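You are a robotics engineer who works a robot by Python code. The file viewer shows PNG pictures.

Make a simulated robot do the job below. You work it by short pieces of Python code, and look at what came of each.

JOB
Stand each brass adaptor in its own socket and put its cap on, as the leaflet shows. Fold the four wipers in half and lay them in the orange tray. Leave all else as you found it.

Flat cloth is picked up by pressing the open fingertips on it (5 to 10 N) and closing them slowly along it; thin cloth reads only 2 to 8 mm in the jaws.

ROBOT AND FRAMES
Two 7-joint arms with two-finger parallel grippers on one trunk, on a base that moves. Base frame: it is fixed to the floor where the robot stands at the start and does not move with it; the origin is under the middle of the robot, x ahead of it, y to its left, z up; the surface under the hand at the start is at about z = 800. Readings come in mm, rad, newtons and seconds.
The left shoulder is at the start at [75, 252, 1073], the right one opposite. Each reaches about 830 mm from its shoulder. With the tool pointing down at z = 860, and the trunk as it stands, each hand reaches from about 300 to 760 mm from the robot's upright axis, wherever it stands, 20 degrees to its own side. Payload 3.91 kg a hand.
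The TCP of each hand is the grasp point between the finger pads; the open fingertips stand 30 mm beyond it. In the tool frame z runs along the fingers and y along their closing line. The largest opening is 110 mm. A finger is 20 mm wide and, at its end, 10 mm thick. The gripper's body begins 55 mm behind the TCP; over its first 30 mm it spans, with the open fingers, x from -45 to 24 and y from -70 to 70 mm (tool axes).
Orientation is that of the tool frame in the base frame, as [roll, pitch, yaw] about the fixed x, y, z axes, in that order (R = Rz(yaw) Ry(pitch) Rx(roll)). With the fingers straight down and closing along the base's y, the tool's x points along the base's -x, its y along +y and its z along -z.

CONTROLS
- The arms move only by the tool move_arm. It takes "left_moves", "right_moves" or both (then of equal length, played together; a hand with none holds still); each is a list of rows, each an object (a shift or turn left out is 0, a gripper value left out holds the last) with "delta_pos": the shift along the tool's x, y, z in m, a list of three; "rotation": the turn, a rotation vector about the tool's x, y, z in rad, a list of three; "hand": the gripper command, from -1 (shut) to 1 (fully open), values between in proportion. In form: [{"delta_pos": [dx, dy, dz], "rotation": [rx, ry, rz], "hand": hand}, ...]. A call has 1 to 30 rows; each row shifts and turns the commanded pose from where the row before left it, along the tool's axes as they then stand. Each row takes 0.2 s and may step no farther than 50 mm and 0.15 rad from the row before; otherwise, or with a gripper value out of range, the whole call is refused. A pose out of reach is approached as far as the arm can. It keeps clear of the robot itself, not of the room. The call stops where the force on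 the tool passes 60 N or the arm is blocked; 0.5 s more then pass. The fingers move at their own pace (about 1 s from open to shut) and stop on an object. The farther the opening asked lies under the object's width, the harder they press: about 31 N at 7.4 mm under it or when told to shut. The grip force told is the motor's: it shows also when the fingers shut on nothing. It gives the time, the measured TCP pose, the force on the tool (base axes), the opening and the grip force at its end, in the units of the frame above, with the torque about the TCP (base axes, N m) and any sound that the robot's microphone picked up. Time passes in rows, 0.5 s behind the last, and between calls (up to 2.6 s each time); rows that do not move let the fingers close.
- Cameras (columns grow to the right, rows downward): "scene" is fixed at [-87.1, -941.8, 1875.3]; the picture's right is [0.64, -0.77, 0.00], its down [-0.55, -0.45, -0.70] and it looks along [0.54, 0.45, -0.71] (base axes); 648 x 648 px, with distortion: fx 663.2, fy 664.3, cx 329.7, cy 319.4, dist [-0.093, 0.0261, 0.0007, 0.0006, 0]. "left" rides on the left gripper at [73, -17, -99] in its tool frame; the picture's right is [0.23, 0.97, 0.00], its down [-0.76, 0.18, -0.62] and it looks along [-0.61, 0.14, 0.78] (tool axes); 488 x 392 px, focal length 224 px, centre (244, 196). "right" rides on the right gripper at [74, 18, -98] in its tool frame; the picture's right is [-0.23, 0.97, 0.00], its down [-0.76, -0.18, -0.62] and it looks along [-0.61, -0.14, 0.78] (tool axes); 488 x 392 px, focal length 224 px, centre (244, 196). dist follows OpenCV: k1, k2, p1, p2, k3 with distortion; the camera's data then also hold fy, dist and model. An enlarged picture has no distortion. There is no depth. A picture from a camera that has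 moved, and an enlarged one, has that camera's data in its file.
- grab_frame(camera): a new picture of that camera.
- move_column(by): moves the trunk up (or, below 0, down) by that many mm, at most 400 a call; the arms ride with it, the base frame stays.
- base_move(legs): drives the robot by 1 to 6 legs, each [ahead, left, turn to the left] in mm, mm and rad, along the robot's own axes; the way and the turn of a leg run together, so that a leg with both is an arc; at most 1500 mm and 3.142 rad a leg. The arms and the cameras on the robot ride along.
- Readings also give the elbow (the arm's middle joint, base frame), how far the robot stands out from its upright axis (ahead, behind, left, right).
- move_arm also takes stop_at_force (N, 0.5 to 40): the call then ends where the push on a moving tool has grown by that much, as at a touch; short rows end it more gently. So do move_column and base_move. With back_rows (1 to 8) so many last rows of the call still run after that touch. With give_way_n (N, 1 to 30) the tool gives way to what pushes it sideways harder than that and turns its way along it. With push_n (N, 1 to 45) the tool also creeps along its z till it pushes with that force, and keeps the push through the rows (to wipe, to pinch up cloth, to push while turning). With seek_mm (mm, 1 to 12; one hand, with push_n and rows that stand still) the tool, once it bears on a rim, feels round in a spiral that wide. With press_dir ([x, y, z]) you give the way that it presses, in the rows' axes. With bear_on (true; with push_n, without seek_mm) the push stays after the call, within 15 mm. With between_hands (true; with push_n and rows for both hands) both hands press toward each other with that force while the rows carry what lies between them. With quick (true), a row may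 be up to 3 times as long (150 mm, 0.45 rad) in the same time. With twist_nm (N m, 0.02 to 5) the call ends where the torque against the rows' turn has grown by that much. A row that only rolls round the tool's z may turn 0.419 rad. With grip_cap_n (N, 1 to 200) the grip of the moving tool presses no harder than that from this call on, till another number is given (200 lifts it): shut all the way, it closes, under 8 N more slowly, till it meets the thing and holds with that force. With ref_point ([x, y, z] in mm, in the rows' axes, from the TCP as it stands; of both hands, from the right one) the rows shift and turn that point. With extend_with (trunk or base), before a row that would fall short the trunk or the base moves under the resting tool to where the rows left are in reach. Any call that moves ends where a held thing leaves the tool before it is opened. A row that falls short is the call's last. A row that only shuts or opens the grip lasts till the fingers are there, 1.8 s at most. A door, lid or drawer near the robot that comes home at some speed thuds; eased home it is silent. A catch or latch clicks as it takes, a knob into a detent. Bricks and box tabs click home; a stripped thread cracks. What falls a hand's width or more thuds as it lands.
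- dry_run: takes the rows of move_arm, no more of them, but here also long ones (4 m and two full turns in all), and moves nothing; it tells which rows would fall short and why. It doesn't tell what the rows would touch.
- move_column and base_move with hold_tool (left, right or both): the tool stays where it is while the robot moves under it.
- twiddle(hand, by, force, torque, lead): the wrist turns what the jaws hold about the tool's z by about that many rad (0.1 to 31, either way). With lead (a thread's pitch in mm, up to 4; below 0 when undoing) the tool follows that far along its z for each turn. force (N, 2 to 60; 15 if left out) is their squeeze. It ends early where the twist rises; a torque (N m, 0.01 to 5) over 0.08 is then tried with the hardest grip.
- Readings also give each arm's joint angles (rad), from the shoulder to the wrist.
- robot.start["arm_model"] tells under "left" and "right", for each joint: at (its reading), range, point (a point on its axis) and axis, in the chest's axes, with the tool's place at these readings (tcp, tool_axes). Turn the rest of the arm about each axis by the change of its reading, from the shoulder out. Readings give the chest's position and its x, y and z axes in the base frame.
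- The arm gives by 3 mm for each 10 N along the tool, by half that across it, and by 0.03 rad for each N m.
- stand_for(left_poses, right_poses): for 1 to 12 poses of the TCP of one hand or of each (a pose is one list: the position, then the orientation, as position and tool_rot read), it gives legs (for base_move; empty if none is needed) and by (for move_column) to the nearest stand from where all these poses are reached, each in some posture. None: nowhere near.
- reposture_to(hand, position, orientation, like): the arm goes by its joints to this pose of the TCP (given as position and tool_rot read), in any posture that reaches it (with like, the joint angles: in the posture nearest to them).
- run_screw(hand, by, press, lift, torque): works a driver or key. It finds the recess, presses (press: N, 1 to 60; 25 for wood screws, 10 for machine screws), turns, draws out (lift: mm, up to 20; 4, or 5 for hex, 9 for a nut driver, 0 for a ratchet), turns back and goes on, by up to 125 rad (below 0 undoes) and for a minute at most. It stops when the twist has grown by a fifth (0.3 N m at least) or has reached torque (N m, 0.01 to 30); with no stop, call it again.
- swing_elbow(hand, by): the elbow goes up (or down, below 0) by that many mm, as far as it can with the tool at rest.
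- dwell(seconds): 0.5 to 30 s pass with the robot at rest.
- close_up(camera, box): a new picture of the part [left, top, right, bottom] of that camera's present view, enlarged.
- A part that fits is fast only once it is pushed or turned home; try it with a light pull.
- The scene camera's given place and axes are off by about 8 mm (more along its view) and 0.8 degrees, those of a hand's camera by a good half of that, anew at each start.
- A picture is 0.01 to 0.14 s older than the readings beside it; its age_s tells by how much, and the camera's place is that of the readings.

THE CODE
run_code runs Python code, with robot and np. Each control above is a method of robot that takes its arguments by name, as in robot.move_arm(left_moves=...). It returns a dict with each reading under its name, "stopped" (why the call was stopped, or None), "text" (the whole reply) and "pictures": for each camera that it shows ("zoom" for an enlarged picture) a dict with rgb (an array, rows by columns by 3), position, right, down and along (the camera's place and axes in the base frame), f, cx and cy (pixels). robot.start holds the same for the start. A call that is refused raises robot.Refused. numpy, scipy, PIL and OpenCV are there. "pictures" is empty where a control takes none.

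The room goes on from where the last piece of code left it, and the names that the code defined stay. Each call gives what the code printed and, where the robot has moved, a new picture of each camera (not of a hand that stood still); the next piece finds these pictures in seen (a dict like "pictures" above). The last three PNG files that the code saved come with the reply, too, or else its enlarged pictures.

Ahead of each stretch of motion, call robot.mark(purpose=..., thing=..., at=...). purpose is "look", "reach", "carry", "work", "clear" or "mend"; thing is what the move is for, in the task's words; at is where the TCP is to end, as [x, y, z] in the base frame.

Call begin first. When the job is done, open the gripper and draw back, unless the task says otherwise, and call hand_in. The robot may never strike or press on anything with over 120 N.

Request:
begin()

```text
The code runs in /workdir/runs/start0.
time_s: 0.0
left_position: [419.4, 88.4, 1053.9]
left_tool_rot: [3.138, 0.0, 3.134]
left_ft_force: [0.0, 0.0, 0.0]
left_torque: [0.0, 0.0, 0.0]
left_opening: 110.0
left_grasp_force: 0.1
left_joint angles: [2.51, 0.501, -1.489, 1.915, 1.986, -1.705, 1.449]
left_elbow: [357.9, 385.8, 1192.1]
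right_position: [435.5, -314.3, 1051.8]
right_tool_rot: [3.14, 0.0, 3.136]
right_ft_force: [0.0, 0.0, 0.0]
right_torque: [0.0, 0.0, 0.0]
right_opening: 110.0
right_grasp_force: 0.0
right_joint angles: [0.155, 2.279, 0.6, 1.977, 2.203, -1.403, 0.709]
right_elbow: [186.8, -494.0, 1274.9]
trunk travel left (down, up): [-337.0, 178.0]
robot x, y, heading: [0.1, 2.3, 0.005]
stands out: [490.0, 310.0, 450.0, 570.0]
chest position: [58.2, -0.1, 1083.8]
chest axes: [[0.8521, 0.0, -0.5234], [0.0, 1.0, 0.0], [0.5234, 0.0, 0.8521]]
at 0 s; pictures: scene, right, left
```

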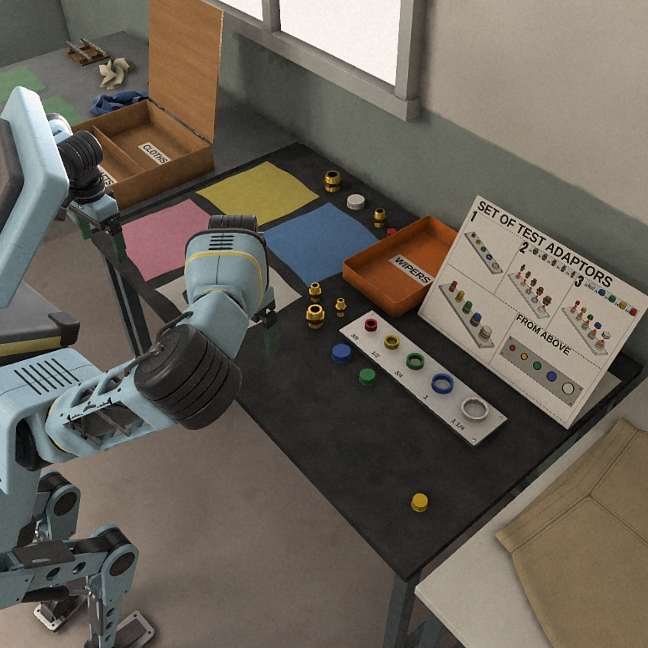

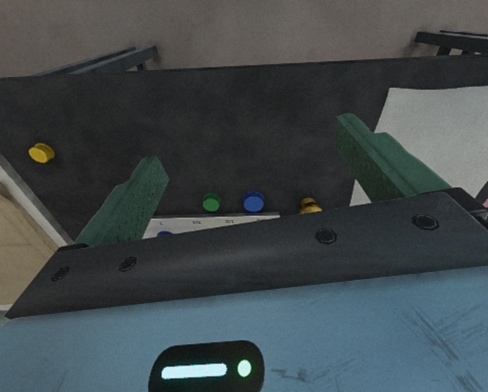

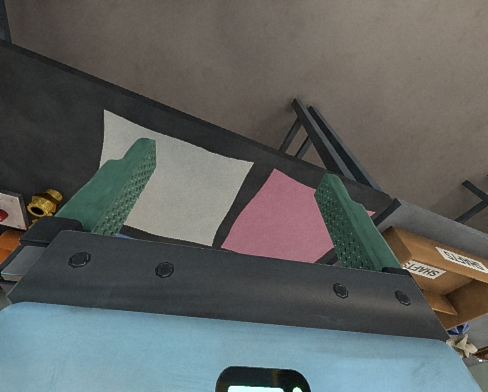

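```python
print(robot.start.keys())
for k,v in robot.start.items():
    if k not in('pictures','text'): print(k,v)
for c,p in robot.start['pictures'].items():
    print(c,{k:(v if k!='rgb' else v.shape) for k,v in p.items()})
r=robot.close_up(camera='scene',box=[410,185,648,435])
r=robot.close_up(camera='scene',box=[290,270,520,460])
r=robot.close_up(camera='scene',box=[300,150,430,280])
```

```text
dict_keys(['stopped', 'text', 'time_s', 'left_position', 'left_tool_rot', 'left_ft_force', 'left_torque', 'left_opening', 'left_grasp_force', 'left_joint angles', 'left_elbow', 'right_position', 'right_tool_rot', 'right_ft_force', 'right_torque', 'right_opening', 'right_grasp_force', 'right_joint angles', 'right_elbow', 'trunk travel left (down, up)', 'robot x, y, heading', 'stands out', 'chest position', 'chest axes', 'pictures', 'arm_model'])
stopped None
time_s 0.0
left_position [419.4, 88.4, 1053.9]
left_tool_rot [3.138, 0.0, 3.134]
left_ft_force [0.0, 0.0, 0.0]
left_torque [0.0, 0.0, 0.0]
left_opening 110.0
left_grasp_force 0.1
left_joint angles [2.51, 0.501, -1.489, 1.915, 1.986, -1.705, 1.449]
left_elbow [357.9, 385.8, 1192.1]
right_position [435.5, -314.3, 1051.8]
right_tool_rot [3.14, 0.0, 3.136]
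right_ft_force [0.0, 0.0, 0.0]
right_torque [0.0, 0.0, 0.0]
right_opening 110.0
right_grasp_force 0.0
right_joint angles [0.155, 2.279, 0.6, 1.977, 2.203, -1.403, 0.709]
right_elbow [186.8, -494.0, 1274.9]
trunk travel left (down, up) [-337.0, 178.0]
robot x, y, heading [0.1, 2.3, 0.005]
stands out [490.0, 310.0, 450.0, 570.0]
chest position [58.2, -0.1, 1083.8]
chest axes [[0.8521, 0.0, -0.5234], [0.0, 1.0, 0.0], [0.5234, 0.0, 0.8521]]
arm_model {'left': {'at': [2.51048, 0.50091, -1.48789, 1.91515, 1.98671, -1.70484, 1.44915], 'range': [[-1.15192, 2.96706], [-0.40143, 2.56563], [-2.56563, 2.56563], [0.03491, 2.51327], [-2.86234, 2.86234], [-2.00713, 2.00713], [-3.00197, 3.00197]], 'point': [[20.0, 182.0, 0.0], [20.0, 252.0, 0.0], [71.7, 299.9, 70.7], [198.7, 385.6, 248.7], [218.3, 293.5, 289.9], [224.2, 87.7, 325.6], [252.9, 87.9, 278.7]], 'axis': [[0.0, -1.0, 0.0], [-0.8074, 0.0, 0.59], [-0.5176, -0.4802, -0.7082], [0.828, -0.0726, -0.5559], [-0.0282, 0.9849, -0.1706], [-0.8467, -0.1142, -0.5196], [-0.5227, -0.003, 0.8525]], 'slides': [False, False, False, False, False, False, False], 'tcp': [323.5, 88.3, 163.6], 'tool_axes': [[-0.8525, 0.0072, -0.5227], [0.0046, 1.0, 0.0063], [0.5227, 0.003, -0.8525]]}, 'right': {'at': [0.15481, 2.2787, 0.59987, 1.97763, 2.20261, -1.40324, 0.70895], 'range': [[-1.15192, 2.96706], [-0.40143, 2.56563], [-2.56563, 2.56563], [0.03491, 2.51327], [-2.86234, 2.86234], [-2.00713, 2.00713], [-3.00197, 3.00197]], 'point': [[20.0, -182.0, 0.0], [20.0, -252.0, 0.0], [10.0, -327.8, 64.1], [9.1, -493.8, 230.4], [86.8, -447.7, 279.4], [238.9, -314.5, 332.0], [267.7, -314.4, 285.1]], 'axis': [[0.0, -1.0, 0.0], [-0.9881, 0.0, -0.1541], [-0.1002, -0.7597, 0.6425], [-0.6545, 0.5367, 0.5325], [0.7279, 0.6377, 0.2518], [0.5515, -0.7628, 0.3375], [0.5231,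 0.0011, -0.8523]], 'slides': [False, False, False, False, False, False, False], 'tcp': [338.3, -314.3, 170.0], 'tool_axes': [[-0.8523, 0.0058, -0.5231], [0.0044, 1.0, 0.004], [0.5231, 0.0011, -0.8523]]}}
scene {'position': array([ -87.1, -941.8, 1875.3]), 'right': array([ 0.6368, -0.771 ,  0.    ]), 'down': array([-0.5488, -0.4533, -0.7024]), 'along': array([ 0.5416,  0.4473, -0.7118]), 'f': 663.2, 'cx': 329.7, 'cy': 319.4, 'fy': 664.3, 'dist': array([-0.093 ,  0.0261,  0.0007,  0.0006,  0.    ]), 'model': 'radial', 'age_s': 0.043, 'rgb': (648, 648, 3)}
right {'position': array([ 361.9, -296.6, 1150.4]), 'right': array([2.316e-01, 9.728e-01, 2.000e-04]), 'down': array([ 0.761 , -0.1813,  0.6229]), 'along': array([ 0.606 , -0.144 , -0.7824]), 'f': 223.7, 'cx': 244.0, 'cy': 196.0, 'age_s': 0.027, 'rgb': (392, 488, 3)}
left {'position': array([ 345.7,   71.1, 1152.5]), 'right': array([-0.2215,  0.9752,  0.0023]), 'down': array([0.7631, 0.1718, 0.623 ]), 'along': array([ 0.6072,  0.1397, -0.7822]), 'f': 223.7, 'cx': 244.0, 'cy': 196.0, 'age_s': 0.04, 'rgb': (392, 488, 3)}
at 0 s; pictures: 002_zoom.png, 003_zoom.png, 004_zoom.png
```

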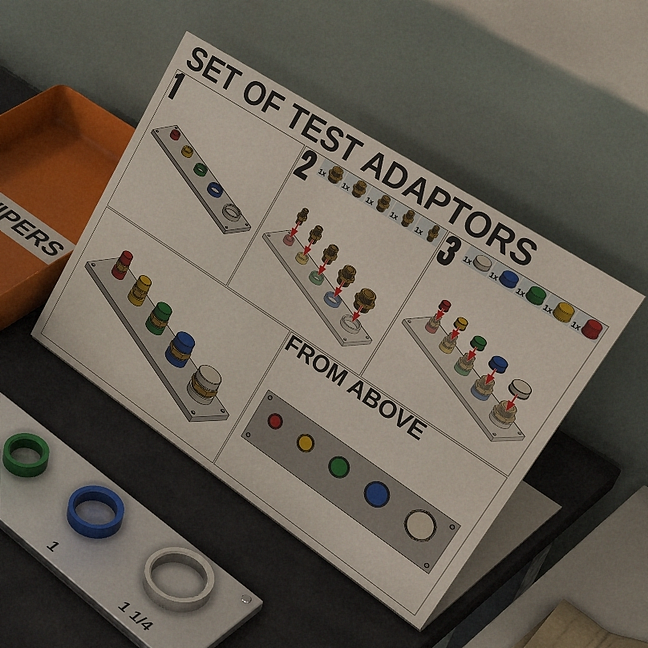

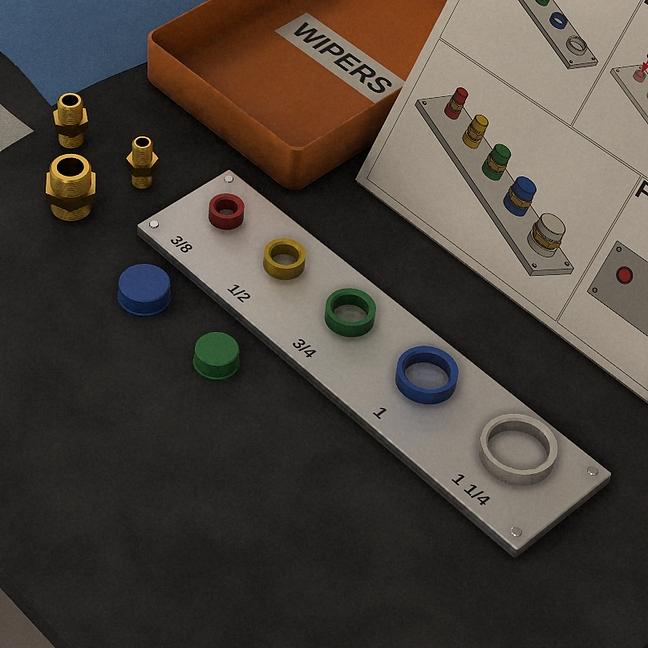

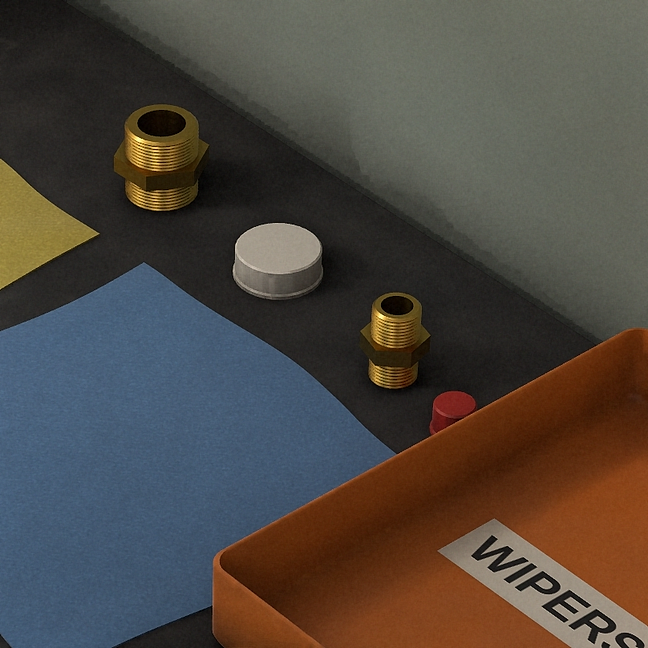

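```python
r=robot.close_up(camera='scene',box=[500,230,580,320])
r=robot.close_up(camera='scene',box=[550,260,640,360])
r=robot.close_up(camera='scene',box=[425,270,510,360])
```

```text
at 0 s; pictures: 005_zoom.png, 006_zoom.png, 007_zoom.png
```

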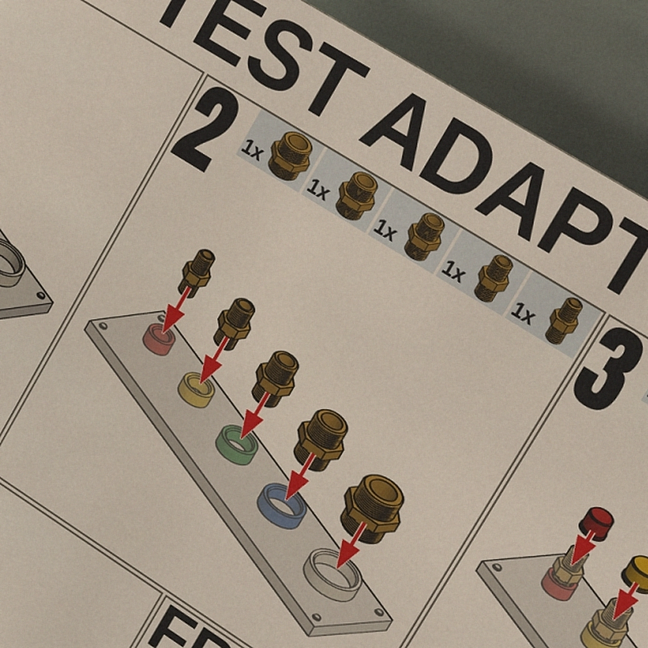

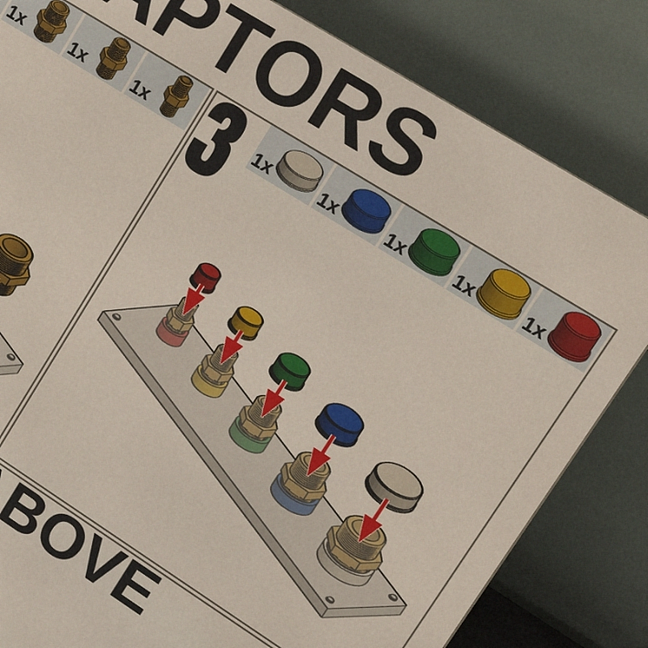

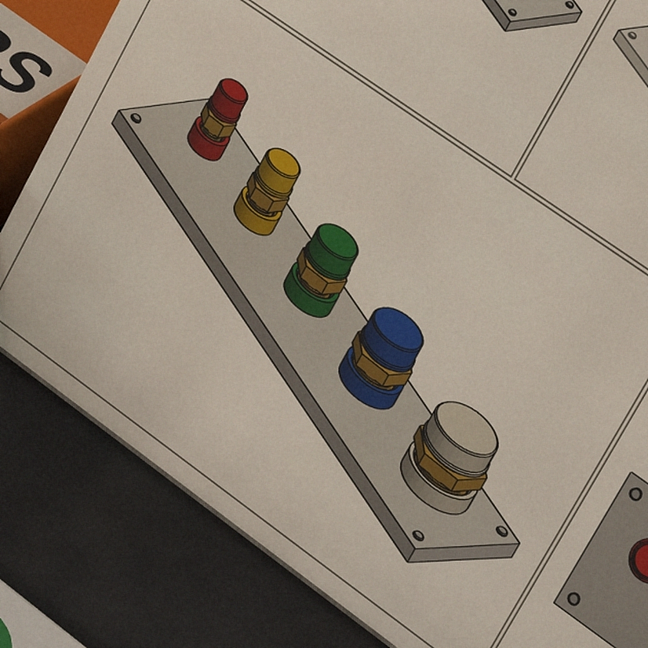

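```python
r=robot.close_up(camera='scene',box=[100,130,400,400])
r=robot.close_up(camera='scene',box=[330,200,480,330])
r=robot.close_up(camera='scene',box=[290,270,390,400])
```

```text
at 0 s; pictures: 008_zoom.png, 009_zoom.png, 010_zoom.png
```

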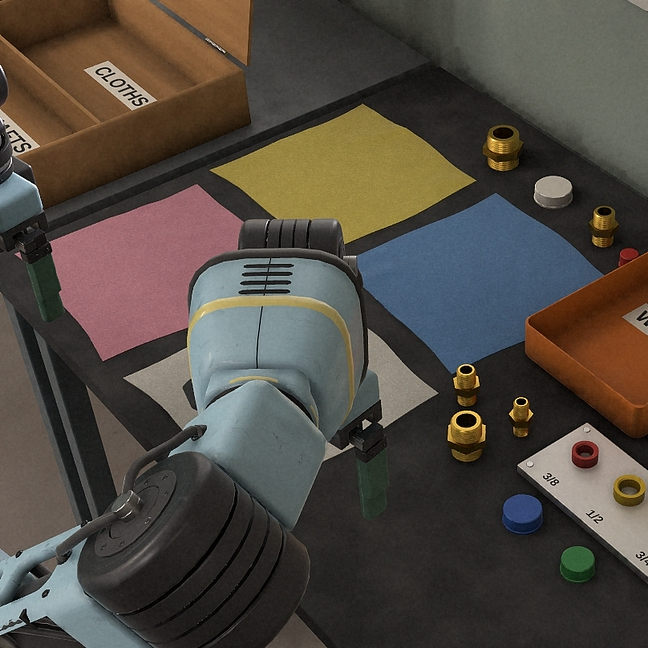

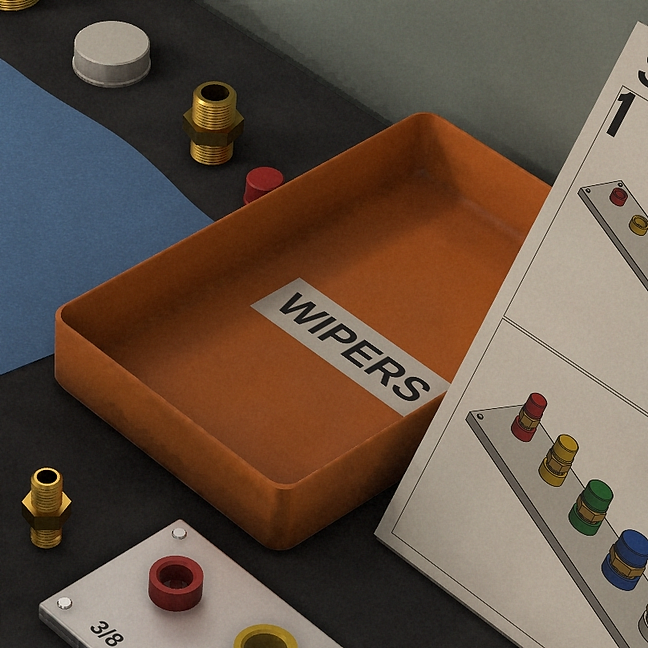

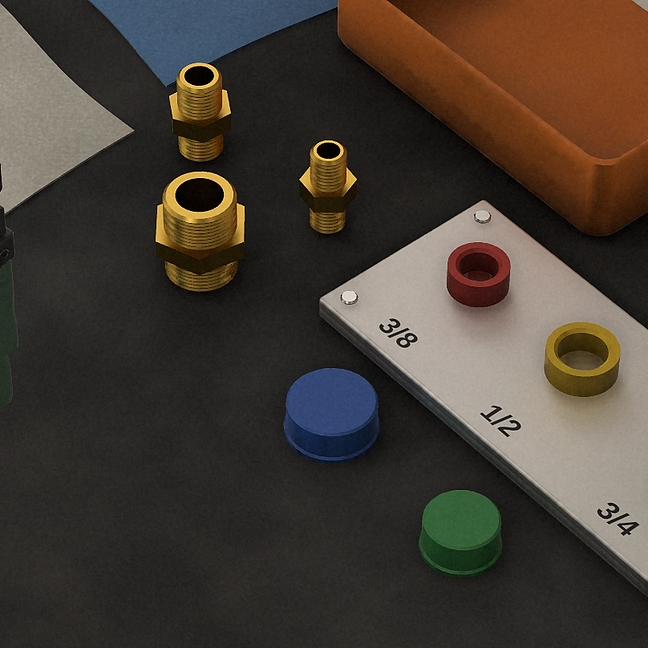

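```python
import cv2, numpy as np
from PIL import Image, ImageDraw
from scipy.spatial.transform import Rotation as Rot
np.set_printoptions(precision=1,suppress=True,linewidth=160)
def ray(p,u,v):
    f=p['f']; fy=p.get('fy',f)
    if 'dist' in p and p['dist'] is not None and np.any(p['dist']):
        K=np.array([[f,0,p['cx']],[0,fy,p['cy']],[0,0,1.]])
        x,y=cv2.undistortPoints(np.array([[[u,v]]],float),K,np.array(p['dist'],float))[0,0]
    else: x,y=(u-p['cx'])/f,(v-p['cy'])/fy
    d=np.array(p['along'])+x*np.array(p['right'])+y*np.array(p['down'])
    return np.array(p['position'],float),d/np.linalg.norm(d)
def onz(p,u,v,z):
    o,d=ray(p,u,v); return o+d*(z-o[2])/d[2]
def proj(p,X):
    X=np.atleast_2d(np.array(X,float))-np.array(p['position'])
    c=np.stack([X@np.array(p['right']),X@np.array(p['down']),X@np.array(p['along'])],1)
    x,y=c[:,0]/c[:,2],c[:,1]/c[:,2]
    if 'dist' in p and p['dist'] is not None and np.any(p['dist']):
        k1,k2,p1,p2,k3=p['dist']; r2=x*x+y*y; s=1+k1*r2+k2*r2**2+k3*r2**3
        x,y=x*s+2*p1*x*y+p2*(r2+2*x*x),y*s+p1*(r2+2*y*y)+2*p2*x*y
    return np.stack([p['f']*x+p['cx'],p.get('fy',p['f'])*y+p['cy']],1)
def tri(rays):
    A=np.zeros((3,3));b=np.zeros(3)
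    for o,d in rays:
        M=np.eye(3)-np.outer(d,d);A+=M;b+=M@o
    X=np.linalg.solve(A,b)
    return X,[float(np.linalg.norm(np.cross(X-o,d))) for o,d in rays]
S0=robot.start['pictures']['scene'];R0=robot.start['pictures']['right'];L0=robot.start['pictures']['left']
def zoom(cam,box):
    r=robot.close_up(camera=cam,box=[int(round(b)) for b in box]); return r['pictures']['zoom']
def rect(p,x0,x1,y0,y1,z,s=1.0):
    # top view: up = +x, left = +y
    H=int((x1-x0)*s);W=int((y1-y0)*s)
    xs=x1-(np.arange(H)+.5)/s; ys=y1-(np.arange(W)+.5)/s
    X,Y=np.meshgrid(xs,ys,indexing='ij')
    uv=proj(p,np.stack([X.ravel(),Y.ravel(),np.full(X.size,z)],1)).astype(np.float32)
    return cv2.remap(p['rgb'],uv[:,0].reshape(H,W),uv[:,1].reshape(H,W),cv2.INTER_CUBIC)
def grid(im,x0,x1,y0,y1,s,step=50):
    I=Image.fromarray(im);d=ImageDraw.Draw(I)
    for x in range(int(np.ceil(x0/step)*step),int(x1)+1,step):
        r=(x1-x)*s; d.line([(0,r),(I.width,r)],fill=(255,255,255) if x%100==0 else (120,120,120),width=1); d.text((2,r),str(x),fill=(255,255,0))
    for y in range(int(np.ceil(y0/step)*step),int(y1)+1,step):
        c=(y1-y)*s; d.line([(c,0),(c,I.height)],fill=(255,255,255) if y%100==0 else (120,120,120),width=1); d.text((c+2,2),str(y),fill=(255,255,0))
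    return I
z=zoom('scene',[90,120,648,600])
print({k:(v if k!='rgb' else v.shape) for k,v in z.items()})
im=rect(S0,200,1000,-850,600,800,0.9)
grid(im,200,1000,-850,600,0.9,100).save('top.png')
for n,(u,v) in dict(yellowcap=(420,502),blue=(341,352),green=(367,376)).items():
    print(n,onz(S0,u,v,808))
print(tri([ray(S0,420,502),ray(R0,41,153)]),tri([ray(S0,341,352),ray(R0,254,202)]),tri([ray(S0,367,376),ray(R0,211,202)]))
```

```text
{'position': array([ -87.1, -941.8, 1875.3]), 'right': array([ 0.6, -0.8,  0. ]), 'down': array([-0.5, -0.5, -0.7]), 'along': array([ 0.5,  0.4, -0.7]), 'f': 746.0, 'cx': 277.2, 'cy': 276.1, 'age_s': 0.043, 'rgb': (648, 648, 3)}
yellowcap [ 474.5 -687.5  808. ]
blue [ 664.5 -352.7  808. ]
green [ 646.8 -436.6  808. ]
(array([ 467.5, -685.5,  801.9]), [9.15507322535538, 9.155073225355498]) (array([ 669.6, -345.8,  790.1]), [6.230283645874039, 6.230283645874145]) (array([ 646.3, -433.3,  795.2]), [7.695180267183698, 7.695180267183527])
at 0 s; pictures: top.png
```

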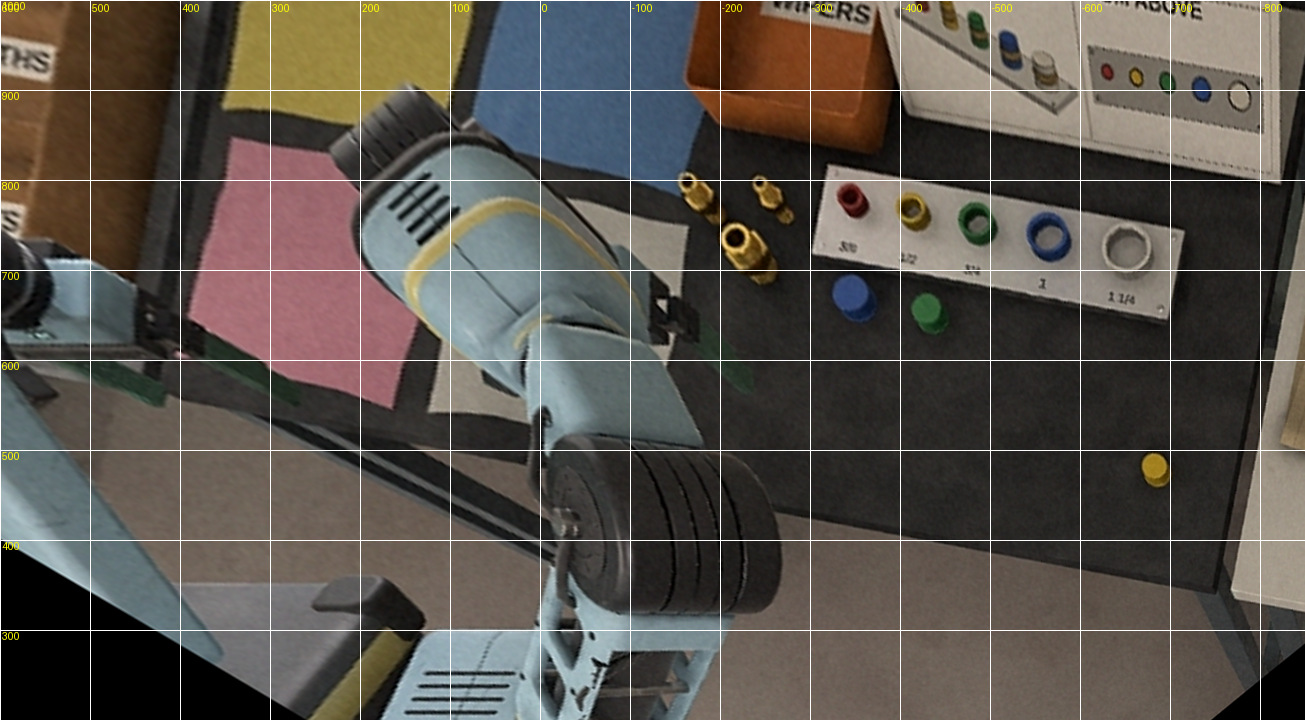

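```python
np.set_printoptions(precision=3,suppress=True,linewidth=160)
Z=zoom('scene',[90,120,480,400])
im=rect(S0,300,1350,-900,600,800,0.85)
grid(im,300,1350,-900,600,0.85,100).save('top.png')
a=rect(R0,300,900,-850,500,800,0.8); b=rect(L0,300,900,-850,500,800,0.8)
I=Image.new('RGB',(a.shape[1],a.shape[0]*2))
I.paste(grid(a,300,900,-850,500,0.8,100),(0,0));I.paste(grid(b,300,900,-850,500,0.8,100),(0,a.shape[0]));I.save('top2.png')
print(robot.start['text'])
import os; print(os.listdir('.'))
```

```text
time_s: 0.0
left_position: [419.4, 88.4, 1053.9]
left_tool_rot: [3.138, 0.0, 3.134]
left_ft_force: [0.0, 0.0, 0.0]
left_torque: [0.0, 0.0, 0.0]
left_opening: 110.0
left_grasp_force: 0.1
left_joint angles: [2.51, 0.501, -1.489, 1.915, 1.986, -1.705, 1.449]
left_elbow: [357.9, 385.8, 1192.1]
right_position: [435.5, -314.3, 1051.8]
right_tool_rot: [3.14, 0.0, 3.136]
right_ft_force: [0.0, 0.0, 0.0]
right_torque: [0.0, 0.0, 0.0]
right_opening: 110.0
right_grasp_force: 0.0
right_joint angles: [0.155, 2.279, 0.6, 1.977, 2.203, -1.403, 0.709]
right_elbow: [186.8, -494.0, 1274.9]
trunk travel left (down, up): [-337.0, 178.0]
robot x, y, heading: [0.1, 2.3, 0.005]
stands out: [490.0, 310.0, 450.0, 570.0]
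chest position: [58.2, -0.1, 1083.8]
chest axes: [[0.8521, 0.0, -0.5234], [0.0, 1.0, 0.0], [0.5234, 0.0, 0.8521]]
['now.json', '.link', '.new', 'top.png', '.mark', 'top2.png', '.shown', 'printed.txt', 'pics']
at 0 s; pictures: top.png, top2.png
```

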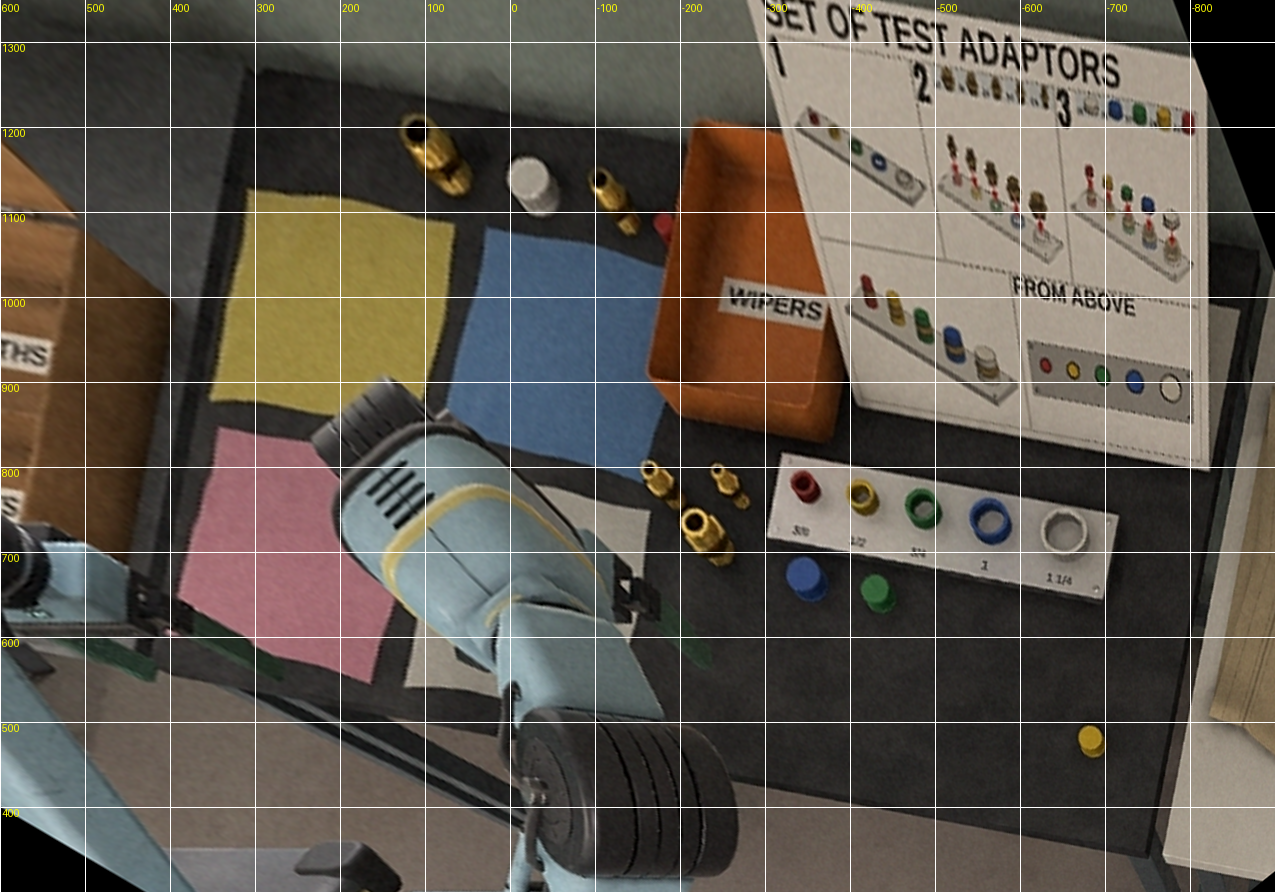

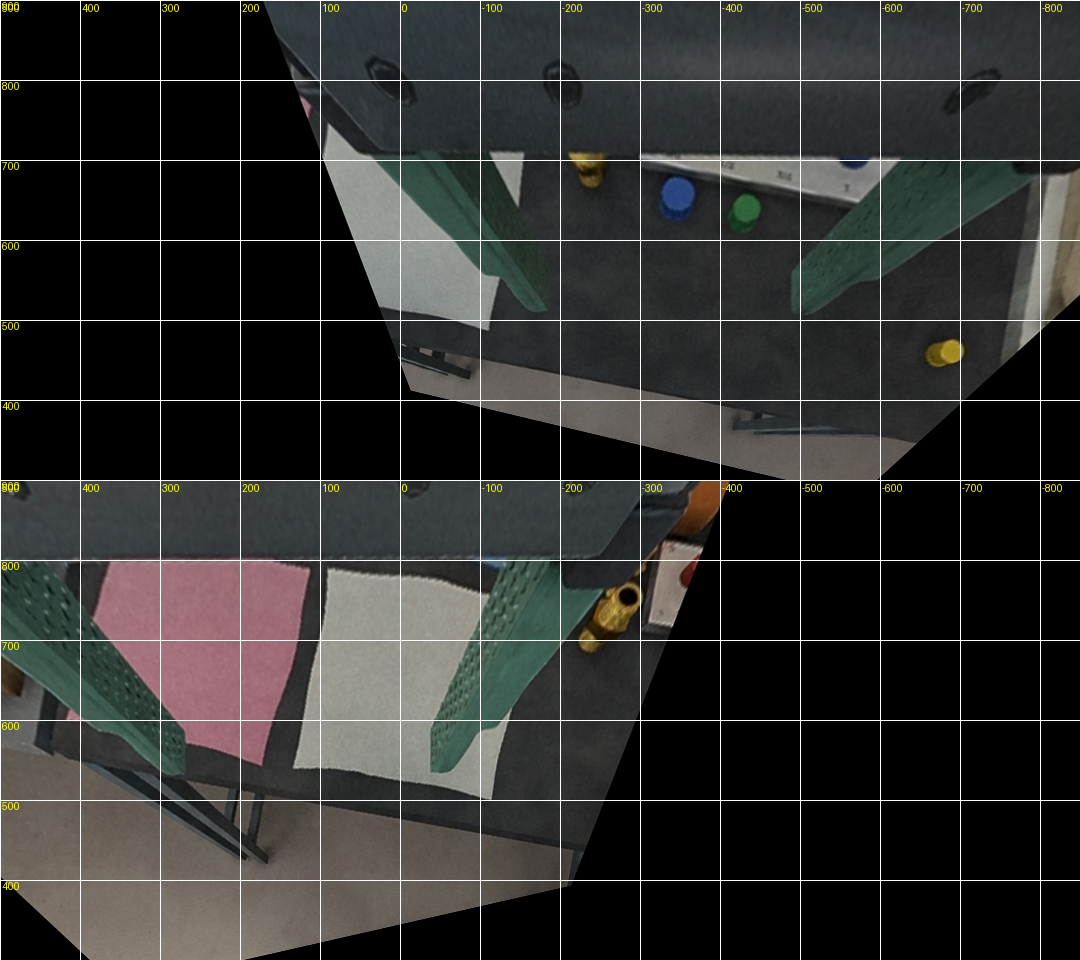

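```python
z1=zoom('scene',[0,230,420,648])
z2=zoom('left',[230,40,488,250])
z3=zoom('right',[0,0,488,200])
def P(x,y,z,yaw=0): return [x,y,z,np.pi,0,np.pi+yaw]
th=-0.185
for name,ps in dict(far=[P(1135,62,860,th)],near=[P(765,-270,860,th),P(720,-653,880,th),P(470,-690,830,th)],both=[P(1135,62,860,th),P(720,-653,880,th)],both2=[P(1085,-140,860,th),P(720,-653,880,th),P(765,-270,860,th)]).items():
    try:
        r=robot.stand_for(right_poses=ps); print(name,r['text'])
    except Exception as e: print(name,e)
r=robot.stand_for(left_poses=[P(1135,62,860,th)]); print(r['text'])
```

```text
far legs: [[375.0, 150.0, 0.0], [0.0, 0.0, 1.047]]
by: 100.0
near legs: [[225.0, -150.0, 0.0]]
by: 0.0
both legs: None
by: None
both2 legs: [[450.0, 75.0, 0.0], [0.0, 0.0, 0.262]]
by: 100.0
legs: [[450.0, -150.0, 0.0], [0.0, 0.0, -0.524]]
by: 100.0
at 0 s; pictures: scene, 013_zoom.png, 014_zoom.png, 015_zoom.png
```

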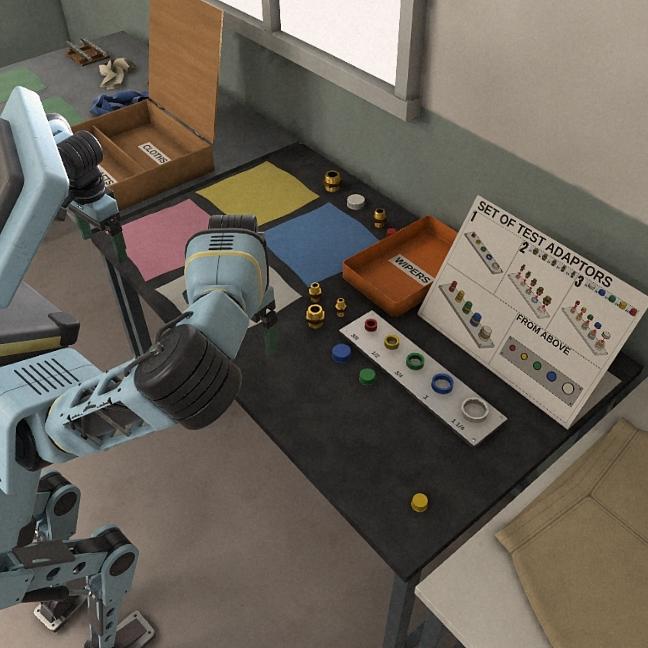

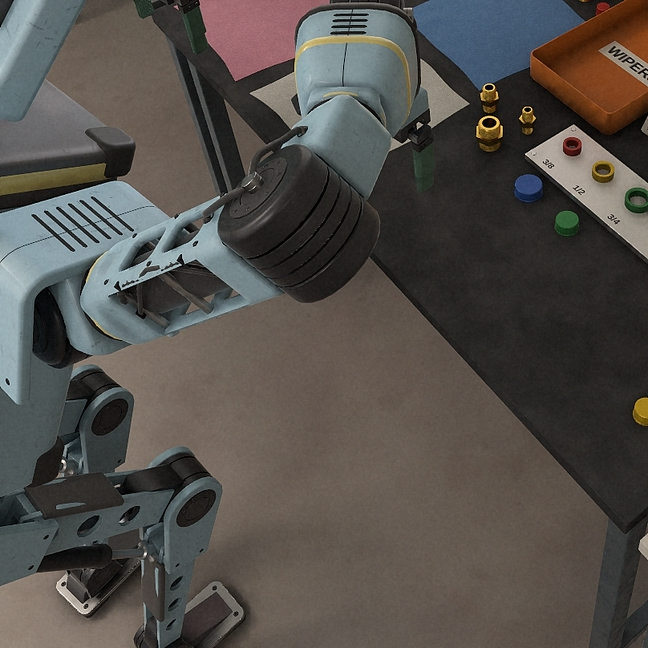

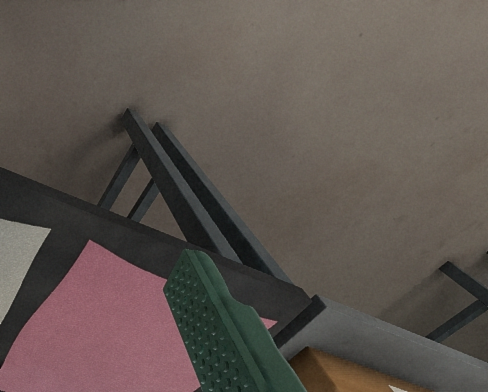

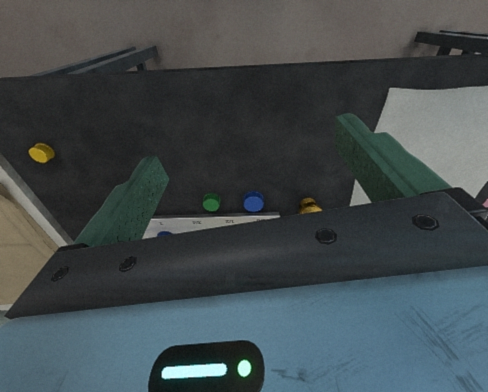

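```python
from scipy.optimize import least_squares
AM=robot.start['arm_model']
def fk(hand,q):
    m=AM[hand]; R=np.eye(3); t=np.zeros(3); pts=[]
    for a,p,ax,qq in zip(m['at'],m['point'],m['axis'],q):
        p=np.array(p);ax=np.array(ax)/np.linalg.norm(ax)
        pts.append(R@p+t)
        Rj=Rot.from_rotvec(ax*(qq-a)).as_matrix()
        t=t+R@(p-Rj@p); R=R@Rj
    return R@np.array(m['tcp'])+t, R@np.array(m['tool_axes']).T, pts
def Rz(a): return Rot.from_rotvec([0,0,a]).as_matrix()
def Rdown(yaw=0,tilt=0,side=0):
    # yaw: heading of the camera's look; tilt>0: fingers point ahead; side>0: fingers point to the left
    return Rz(yaw)@Rot.from_rotvec([0,-tilt,0]).as_matrix()@Rot.from_rotvec([side,0,0]).as_matrix()@np.diag([-1.,1,-1])
CH0=np.array(robot.start['chest position']);CA0=np.array(robot.start['chest axes']).T
def ik(hand,pos,R,base=(0,0,0),ch=None,ca=None,q0=None,margin=0.08):
    ch=CH0 if ch is None else ch; ca=CA0 if ca is None else ca
    B=Rz(base[2]); c=B@ch+np.array([base[0],base[1],0]); A=B@ca
    p=A.T@(np.array(pos)-c); Rt=A.T@R
    m=AM[hand]; lo=np.array(m['range'])[:,0]+margin; hi=np.array(m['range'])[:,1]-margin
    q0=np.clip(np.array(m['at'] if q0 is None else q0),lo+1e-3,hi-1e-3)
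    def f(q):
        x,r,_=fk(hand,q); return np.r_[x-p,200*Rot.from_matrix(r@Rt.T).as_rotvec(),0.3*(q-q0)]
    s=least_squares(f,q0,bounds=(lo,hi),max_nfev=60)
    x,r,pts=fk(hand,s.x)
    return s.x,float(np.linalg.norm(s.fun[:6])),A@pts[3]+c
TH=-0.185
def uv(x,y): return np.array([x*np.cos(TH)+y*np.sin(TH),-x*np.sin(TH)+y*np.cos(TH)])
def xy(u,v): return np.array([u*np.cos(TH)-v*np.sin(TH),u*np.sin(TH)+v*np.cos(TH)])
x,r,pts=fk('right',AM['right']['at']); print(CA0@x+CH0,CA0@r,[CA0@p+CH0 for p in pts])
def P(x,y,z,yaw=0,tilt=0,side=0): return [float(x),float(y),float(z)]+[float(a) for a in Rot.from_matrix(Rdown(yaw,tilt,side)).as_euler('xyz')]
def sf(**k):
    r=robot.stand_for(**k); return r['text'].replace('\n',' ')
print(robot.stand_for(right_poses=[P(1135,62,860,0.3)]).keys())
for t in (0,0.2,0.35,0.5):
    print(t,'far+white',sf(right_poses=[P(1135,62,865,0.3,t),P(720,-653,880,-0.8,t)]))
    print(t,'two far',sf(right_poses=[P(1085,-140,860,TH,t)],left_poses=[P(1135,62,865,TH,t)]))
    print(t,'3/4 + all near',sf(right_poses=[P(1085,-140,860,TH,t),P(1070,-190,835,TH,t),P(720,-653,880,-0.6),P(470,-690,830,-0.8),P(700,-248,865,TH)]))
```

```text
[ 435.443 -314.4   1051.591] [[-1.     0.006 -0.   ]
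 [ 0.006  1.     0.001]
 [ 0.     0.001 -1.   ]] [array([  75.242, -182.1  , 1073.332]), array([  75.242, -252.1  , 1073.332]), array([ 100.271, -327.9  , 1133.186]), array([ 186.545, -493.9  , 1275.361]), array([ 278.4  , -447.8  , 1276.446]), array([ 435.535, -314.6  , 1241.657]), array([ 435.529, -314.5  , 1186.62 ])]
dict_keys(['stopped', 'text', 'legs', 'by', 'pictures'])
0 far+white legs: None by: None
0 two far legs: None by: None
0 3/4 + all near legs: [[375.0, 75.0, 0.0], [0.0, 0.0, 0.262]] by: 100.0
0.2 far+white legs: [[450.0, 75.0, 0.0], [0.0, 0.0, 0.262]] by: 100.0
0.2 two far legs: None by: None
0.2 3/4 + all near legs: [[300.0, 0.0, 0.0], [0.0, 0.0, 0.262]] by: -100.0
0.35 far+white legs: [[450.0, 75.0, 0.0], [0.0, 0.0, 0.262]] by: 100.0
0.35 two far legs: [[450.0, 0.0, 0.0]] by: 100.0
0.35 3/4 + all near legs: [[300.0, 0.0, 0.0], [0.0, 0.0, 0.262]] by: -100.0
0.5 far+white legs: [[450.0, 75.0, 0.0], [0.0, 0.0, 0.262]] by: 100.0
0.5 two far legs: [[450.0, 0.0, 0.0]] by: 100.0
0.5 3/4 + all near legs: [[300.0, 0.0, 0.0], [0.0, 0.0, 0.262]] by: -100.0
at 0 s; pictures: scene
```

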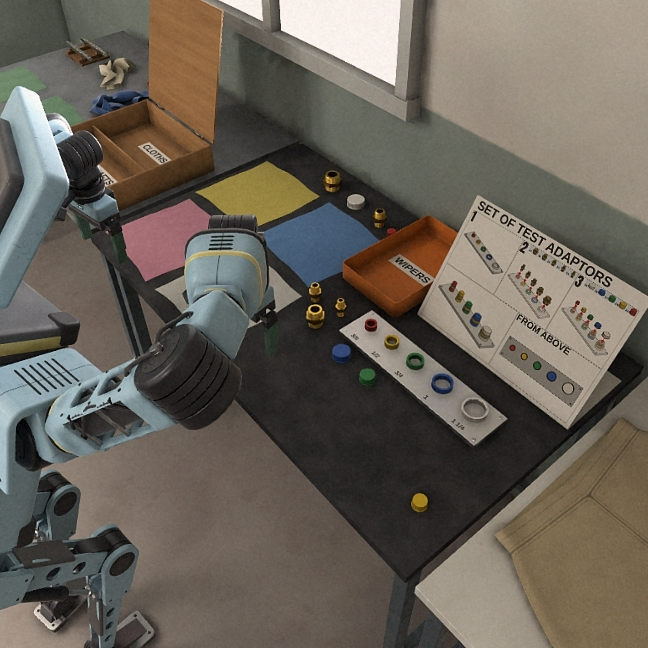

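```python
print(sf(right_poses=[P(1120,-720,1100,TH,0)]))
print(sf(right_poses=[P(1100,-500,1000,TH,0)]))
print(sf(right_poses=[P(1180,-300,1000,TH,0)]))
print(sf(right_poses=[P(1300,-300,1000,TH,0)]))
print(sf(right_poses=[P(-1300,-300,1000,np.pi,0)]))
print(sf(right_poses=[P(-1000,-300,1000,np.pi,0)]))
def ony(p,u,v,y):
    o,d=ray(p,u,v); return o+d*(y-o[1])/d[1]
for n,(u,v) in dict(kneeR=(120,558),kneeL=(66,497),toeR=(145,620),trunk=(45,480),hipR=(10,580),chestfront=(78,330)).items():
    print(n,[ony(S0,u,v,y).round() for y in (-180,-120,0,120)])
z1=zoom('scene',[0,400,200,648])
```

```text
legs: None by: None
legs: [[375.0, -300.0, 0.0], [0.0, 0.0, 0.524]] by: 100.0
legs: None by: None
legs: None by: None
legs: [[-900.0, 0.0, 0.0]] by: 0.0
legs: [[-600.0, 0.0, 0.0]] by: 0.0
kneeR [array([ 107., -180.,  483.]), array([ 122., -120.,  373.]), array([152.,   0., 153.]), array([183., 120., -66.])]
kneeL [array([  72., -180.,  795.]), array([  85., -120.,  709.]), array([110.,   0., 539.]), array([135., 120., 369.])]
toeR [array([  88., -180.,  147.]), array([ 102., -120.,   11.]), array([ 129.,    0., -261.]), array([ 157.,  120., -534.])]
trunk [array([  56., -180.,  874.]), array([  67., -120.,  796.]), array([ 90.,   0., 638.]), array([112., 120., 480.])]
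hipR [array([ -86., -180.,  704.]), array([ -86., -120.,  612.]), array([-86.,  -0., 427.]), array([-86., 120., 243.])]
chestfront [array([ 210., -180., 1128.]), array([ 234., -120., 1069.]), array([281.,   0., 951.]), array([328., 120., 833.])]
at 0 s; pictures: scene, 042_zoom.png
```

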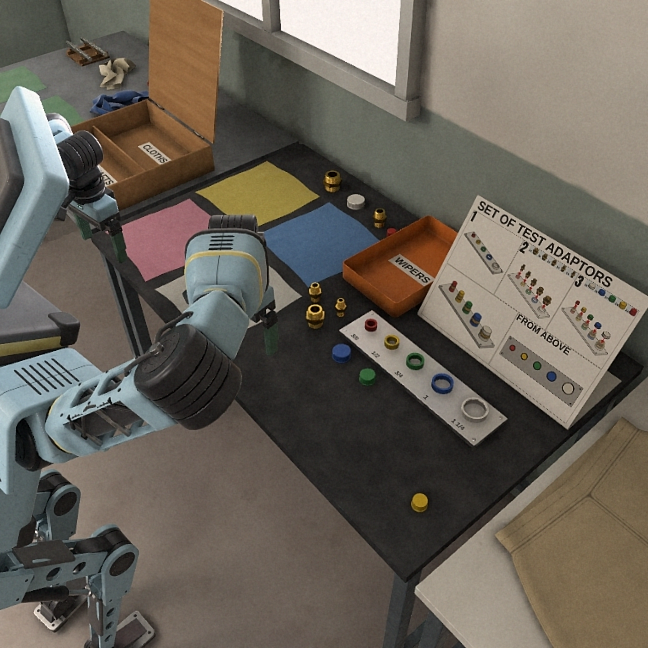

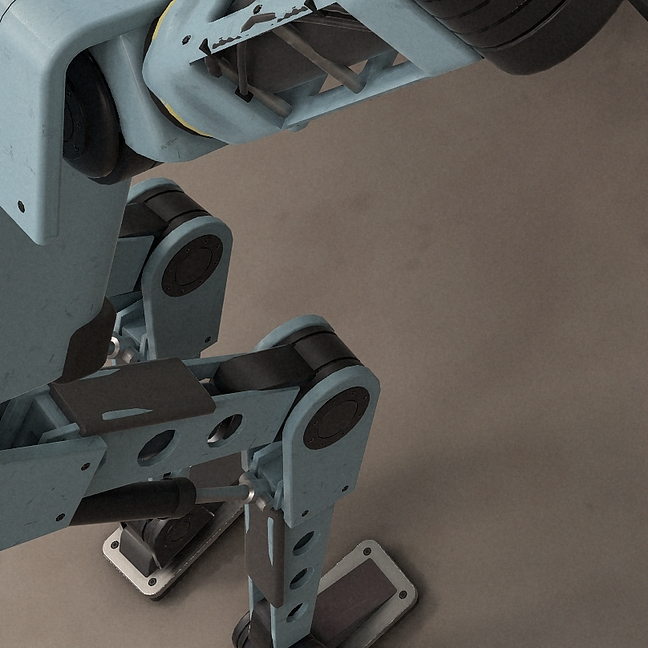

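```python
ZS={}
def zs(name,u,v,h=30):
    ZS[name]=zoom('scene',[u-h,v-h,u+h,v+h]); return ZS[name]
zs('near',327,305,30); zs('far1',343,190,30); zs('far2',385,222,30)
zs('sock1',390,343,36); zs('sock2',458,395,40); zs('caps',354,365,30); zs('ycap',420,502,30)
print({k:(v['f'],v['cx'],v['cy']) for k,v in ZS.items()})
def mosaic(ims,name,cols=2):
    h=max(i.shape[0] for i in ims);w=max(i.shape[1] for i in ims)
    rows=(len(ims)+cols-1)//cols
    M=np.zeros((h*rows,w*cols,3),np.uint8)
    for k,i in enumerate(ims): M[(k//cols)*h:(k//cols)*h+i.shape[0],(k%cols)*w:(k%cols)*w+i.shape[1]]=i
    Image.fromarray(M).save(name)
Image.fromarray(ZS['near']['rgb']).save('a.png');Image.fromarray(ZS['sock1']['rgb']).save('b.png');Image.fromarray(ZS['sock2']['rgb']).save('c.png')
```

```text
{'near': (7159.4, 353.2, 479.2), 'far1': (7088.2, 180.7, 1711.0), 'far2': (7098.3, -270.2, 1368.7), 'sock1': (5947.7, -217.9, 112.3), 'sock2': (5291.8, -705.8, -282.2), 'caps': (7159.4, 61.3, -168.4), 'ycap': (6979.2, -635.4, -1611.5)}
at 0 s; pictures: a.png, b.png, c.png
```

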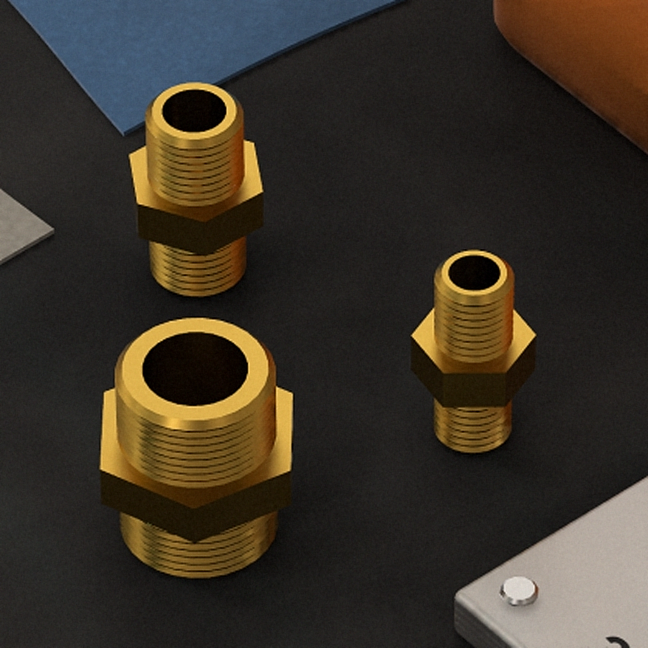

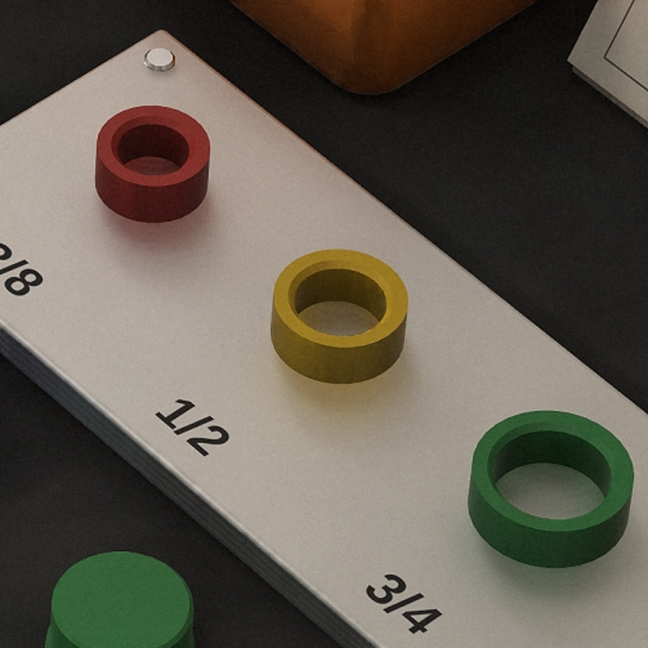

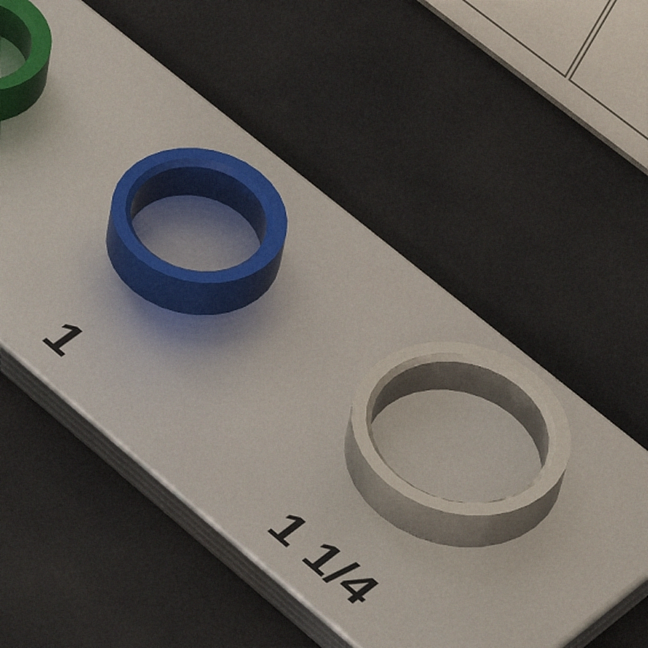

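```python
mosaic([ZS[k]['rgb'] for k in ('far1','far2','caps','ycap')],'a.png')
def cylm(p,top,bot,wpx,z0=800):
    # top: centre px of top face; bot: lowest px of the bottom rim; wpx: width px
    B=onz(p,*bot,z0); o=np.array(p['position']); h=B[:2]-o[:2]; h/=np.linalg.norm(h)
    dep=(B-o)@p['along']; D=wpx/p['f']*dep
    C=B[:2]+h*D/2
    o,d=ray(p,*top); t=((C-o[:2])@h)/(d[:2]@h); T=o+t*d
    D=wpx/p['f']*(((T+np.r_[C,z0])/2-o)@p['along'])
    return C.round(1),round(D,1),round(T[2]-z0,1)
p=ZS['near']
print('3/8',cylm(p,(474,272),(472,452),80));print('1/2',cylm(p,(194,110),(198,296),98));print('1',cylm(p,(195,368),(199,577),160))
p=ZS['sock1']
print('red',cylm(p,(153,146),(152,222),114,810));print('yel',cylm(p,(340,298),(339,383),137,810));print('grn',cylm(p,(552,471),(549,567),165,810))
p=ZS['sock2']
print('blu',cylm(p,(197,215),(197,315),180,810));print('wht',cylm(p,(460,429),(458,547),224,810))
```

```text
3/8 (array([ 760. , -275.1]), np.float64(16.8), np.float64(44.6))
1/2 (array([ 760.6, -197.7]), np.float64(21.1), np.float64(44.8))
1 (array([ 701.1, -248.5]), np.float64(33.2), np.float64(44.6))
red (array([ 763.9, -359.1]), np.float64(28.3), np.float64(12.4))
yel (array([ 752.3, -425.4]), np.float64(33.2), np.float64(12.2))
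grn (array([ 739.5, -496.7]), np.float64(38.9), np.float64(11.9))
blu (array([ 726. , -576.1]), np.float64(46.2), np.float64(11.4))
wht (array([ 710.9, -664.9]), np.float64(55.5), np.float64(10.3))
at 0 s; pictures: a.png
```

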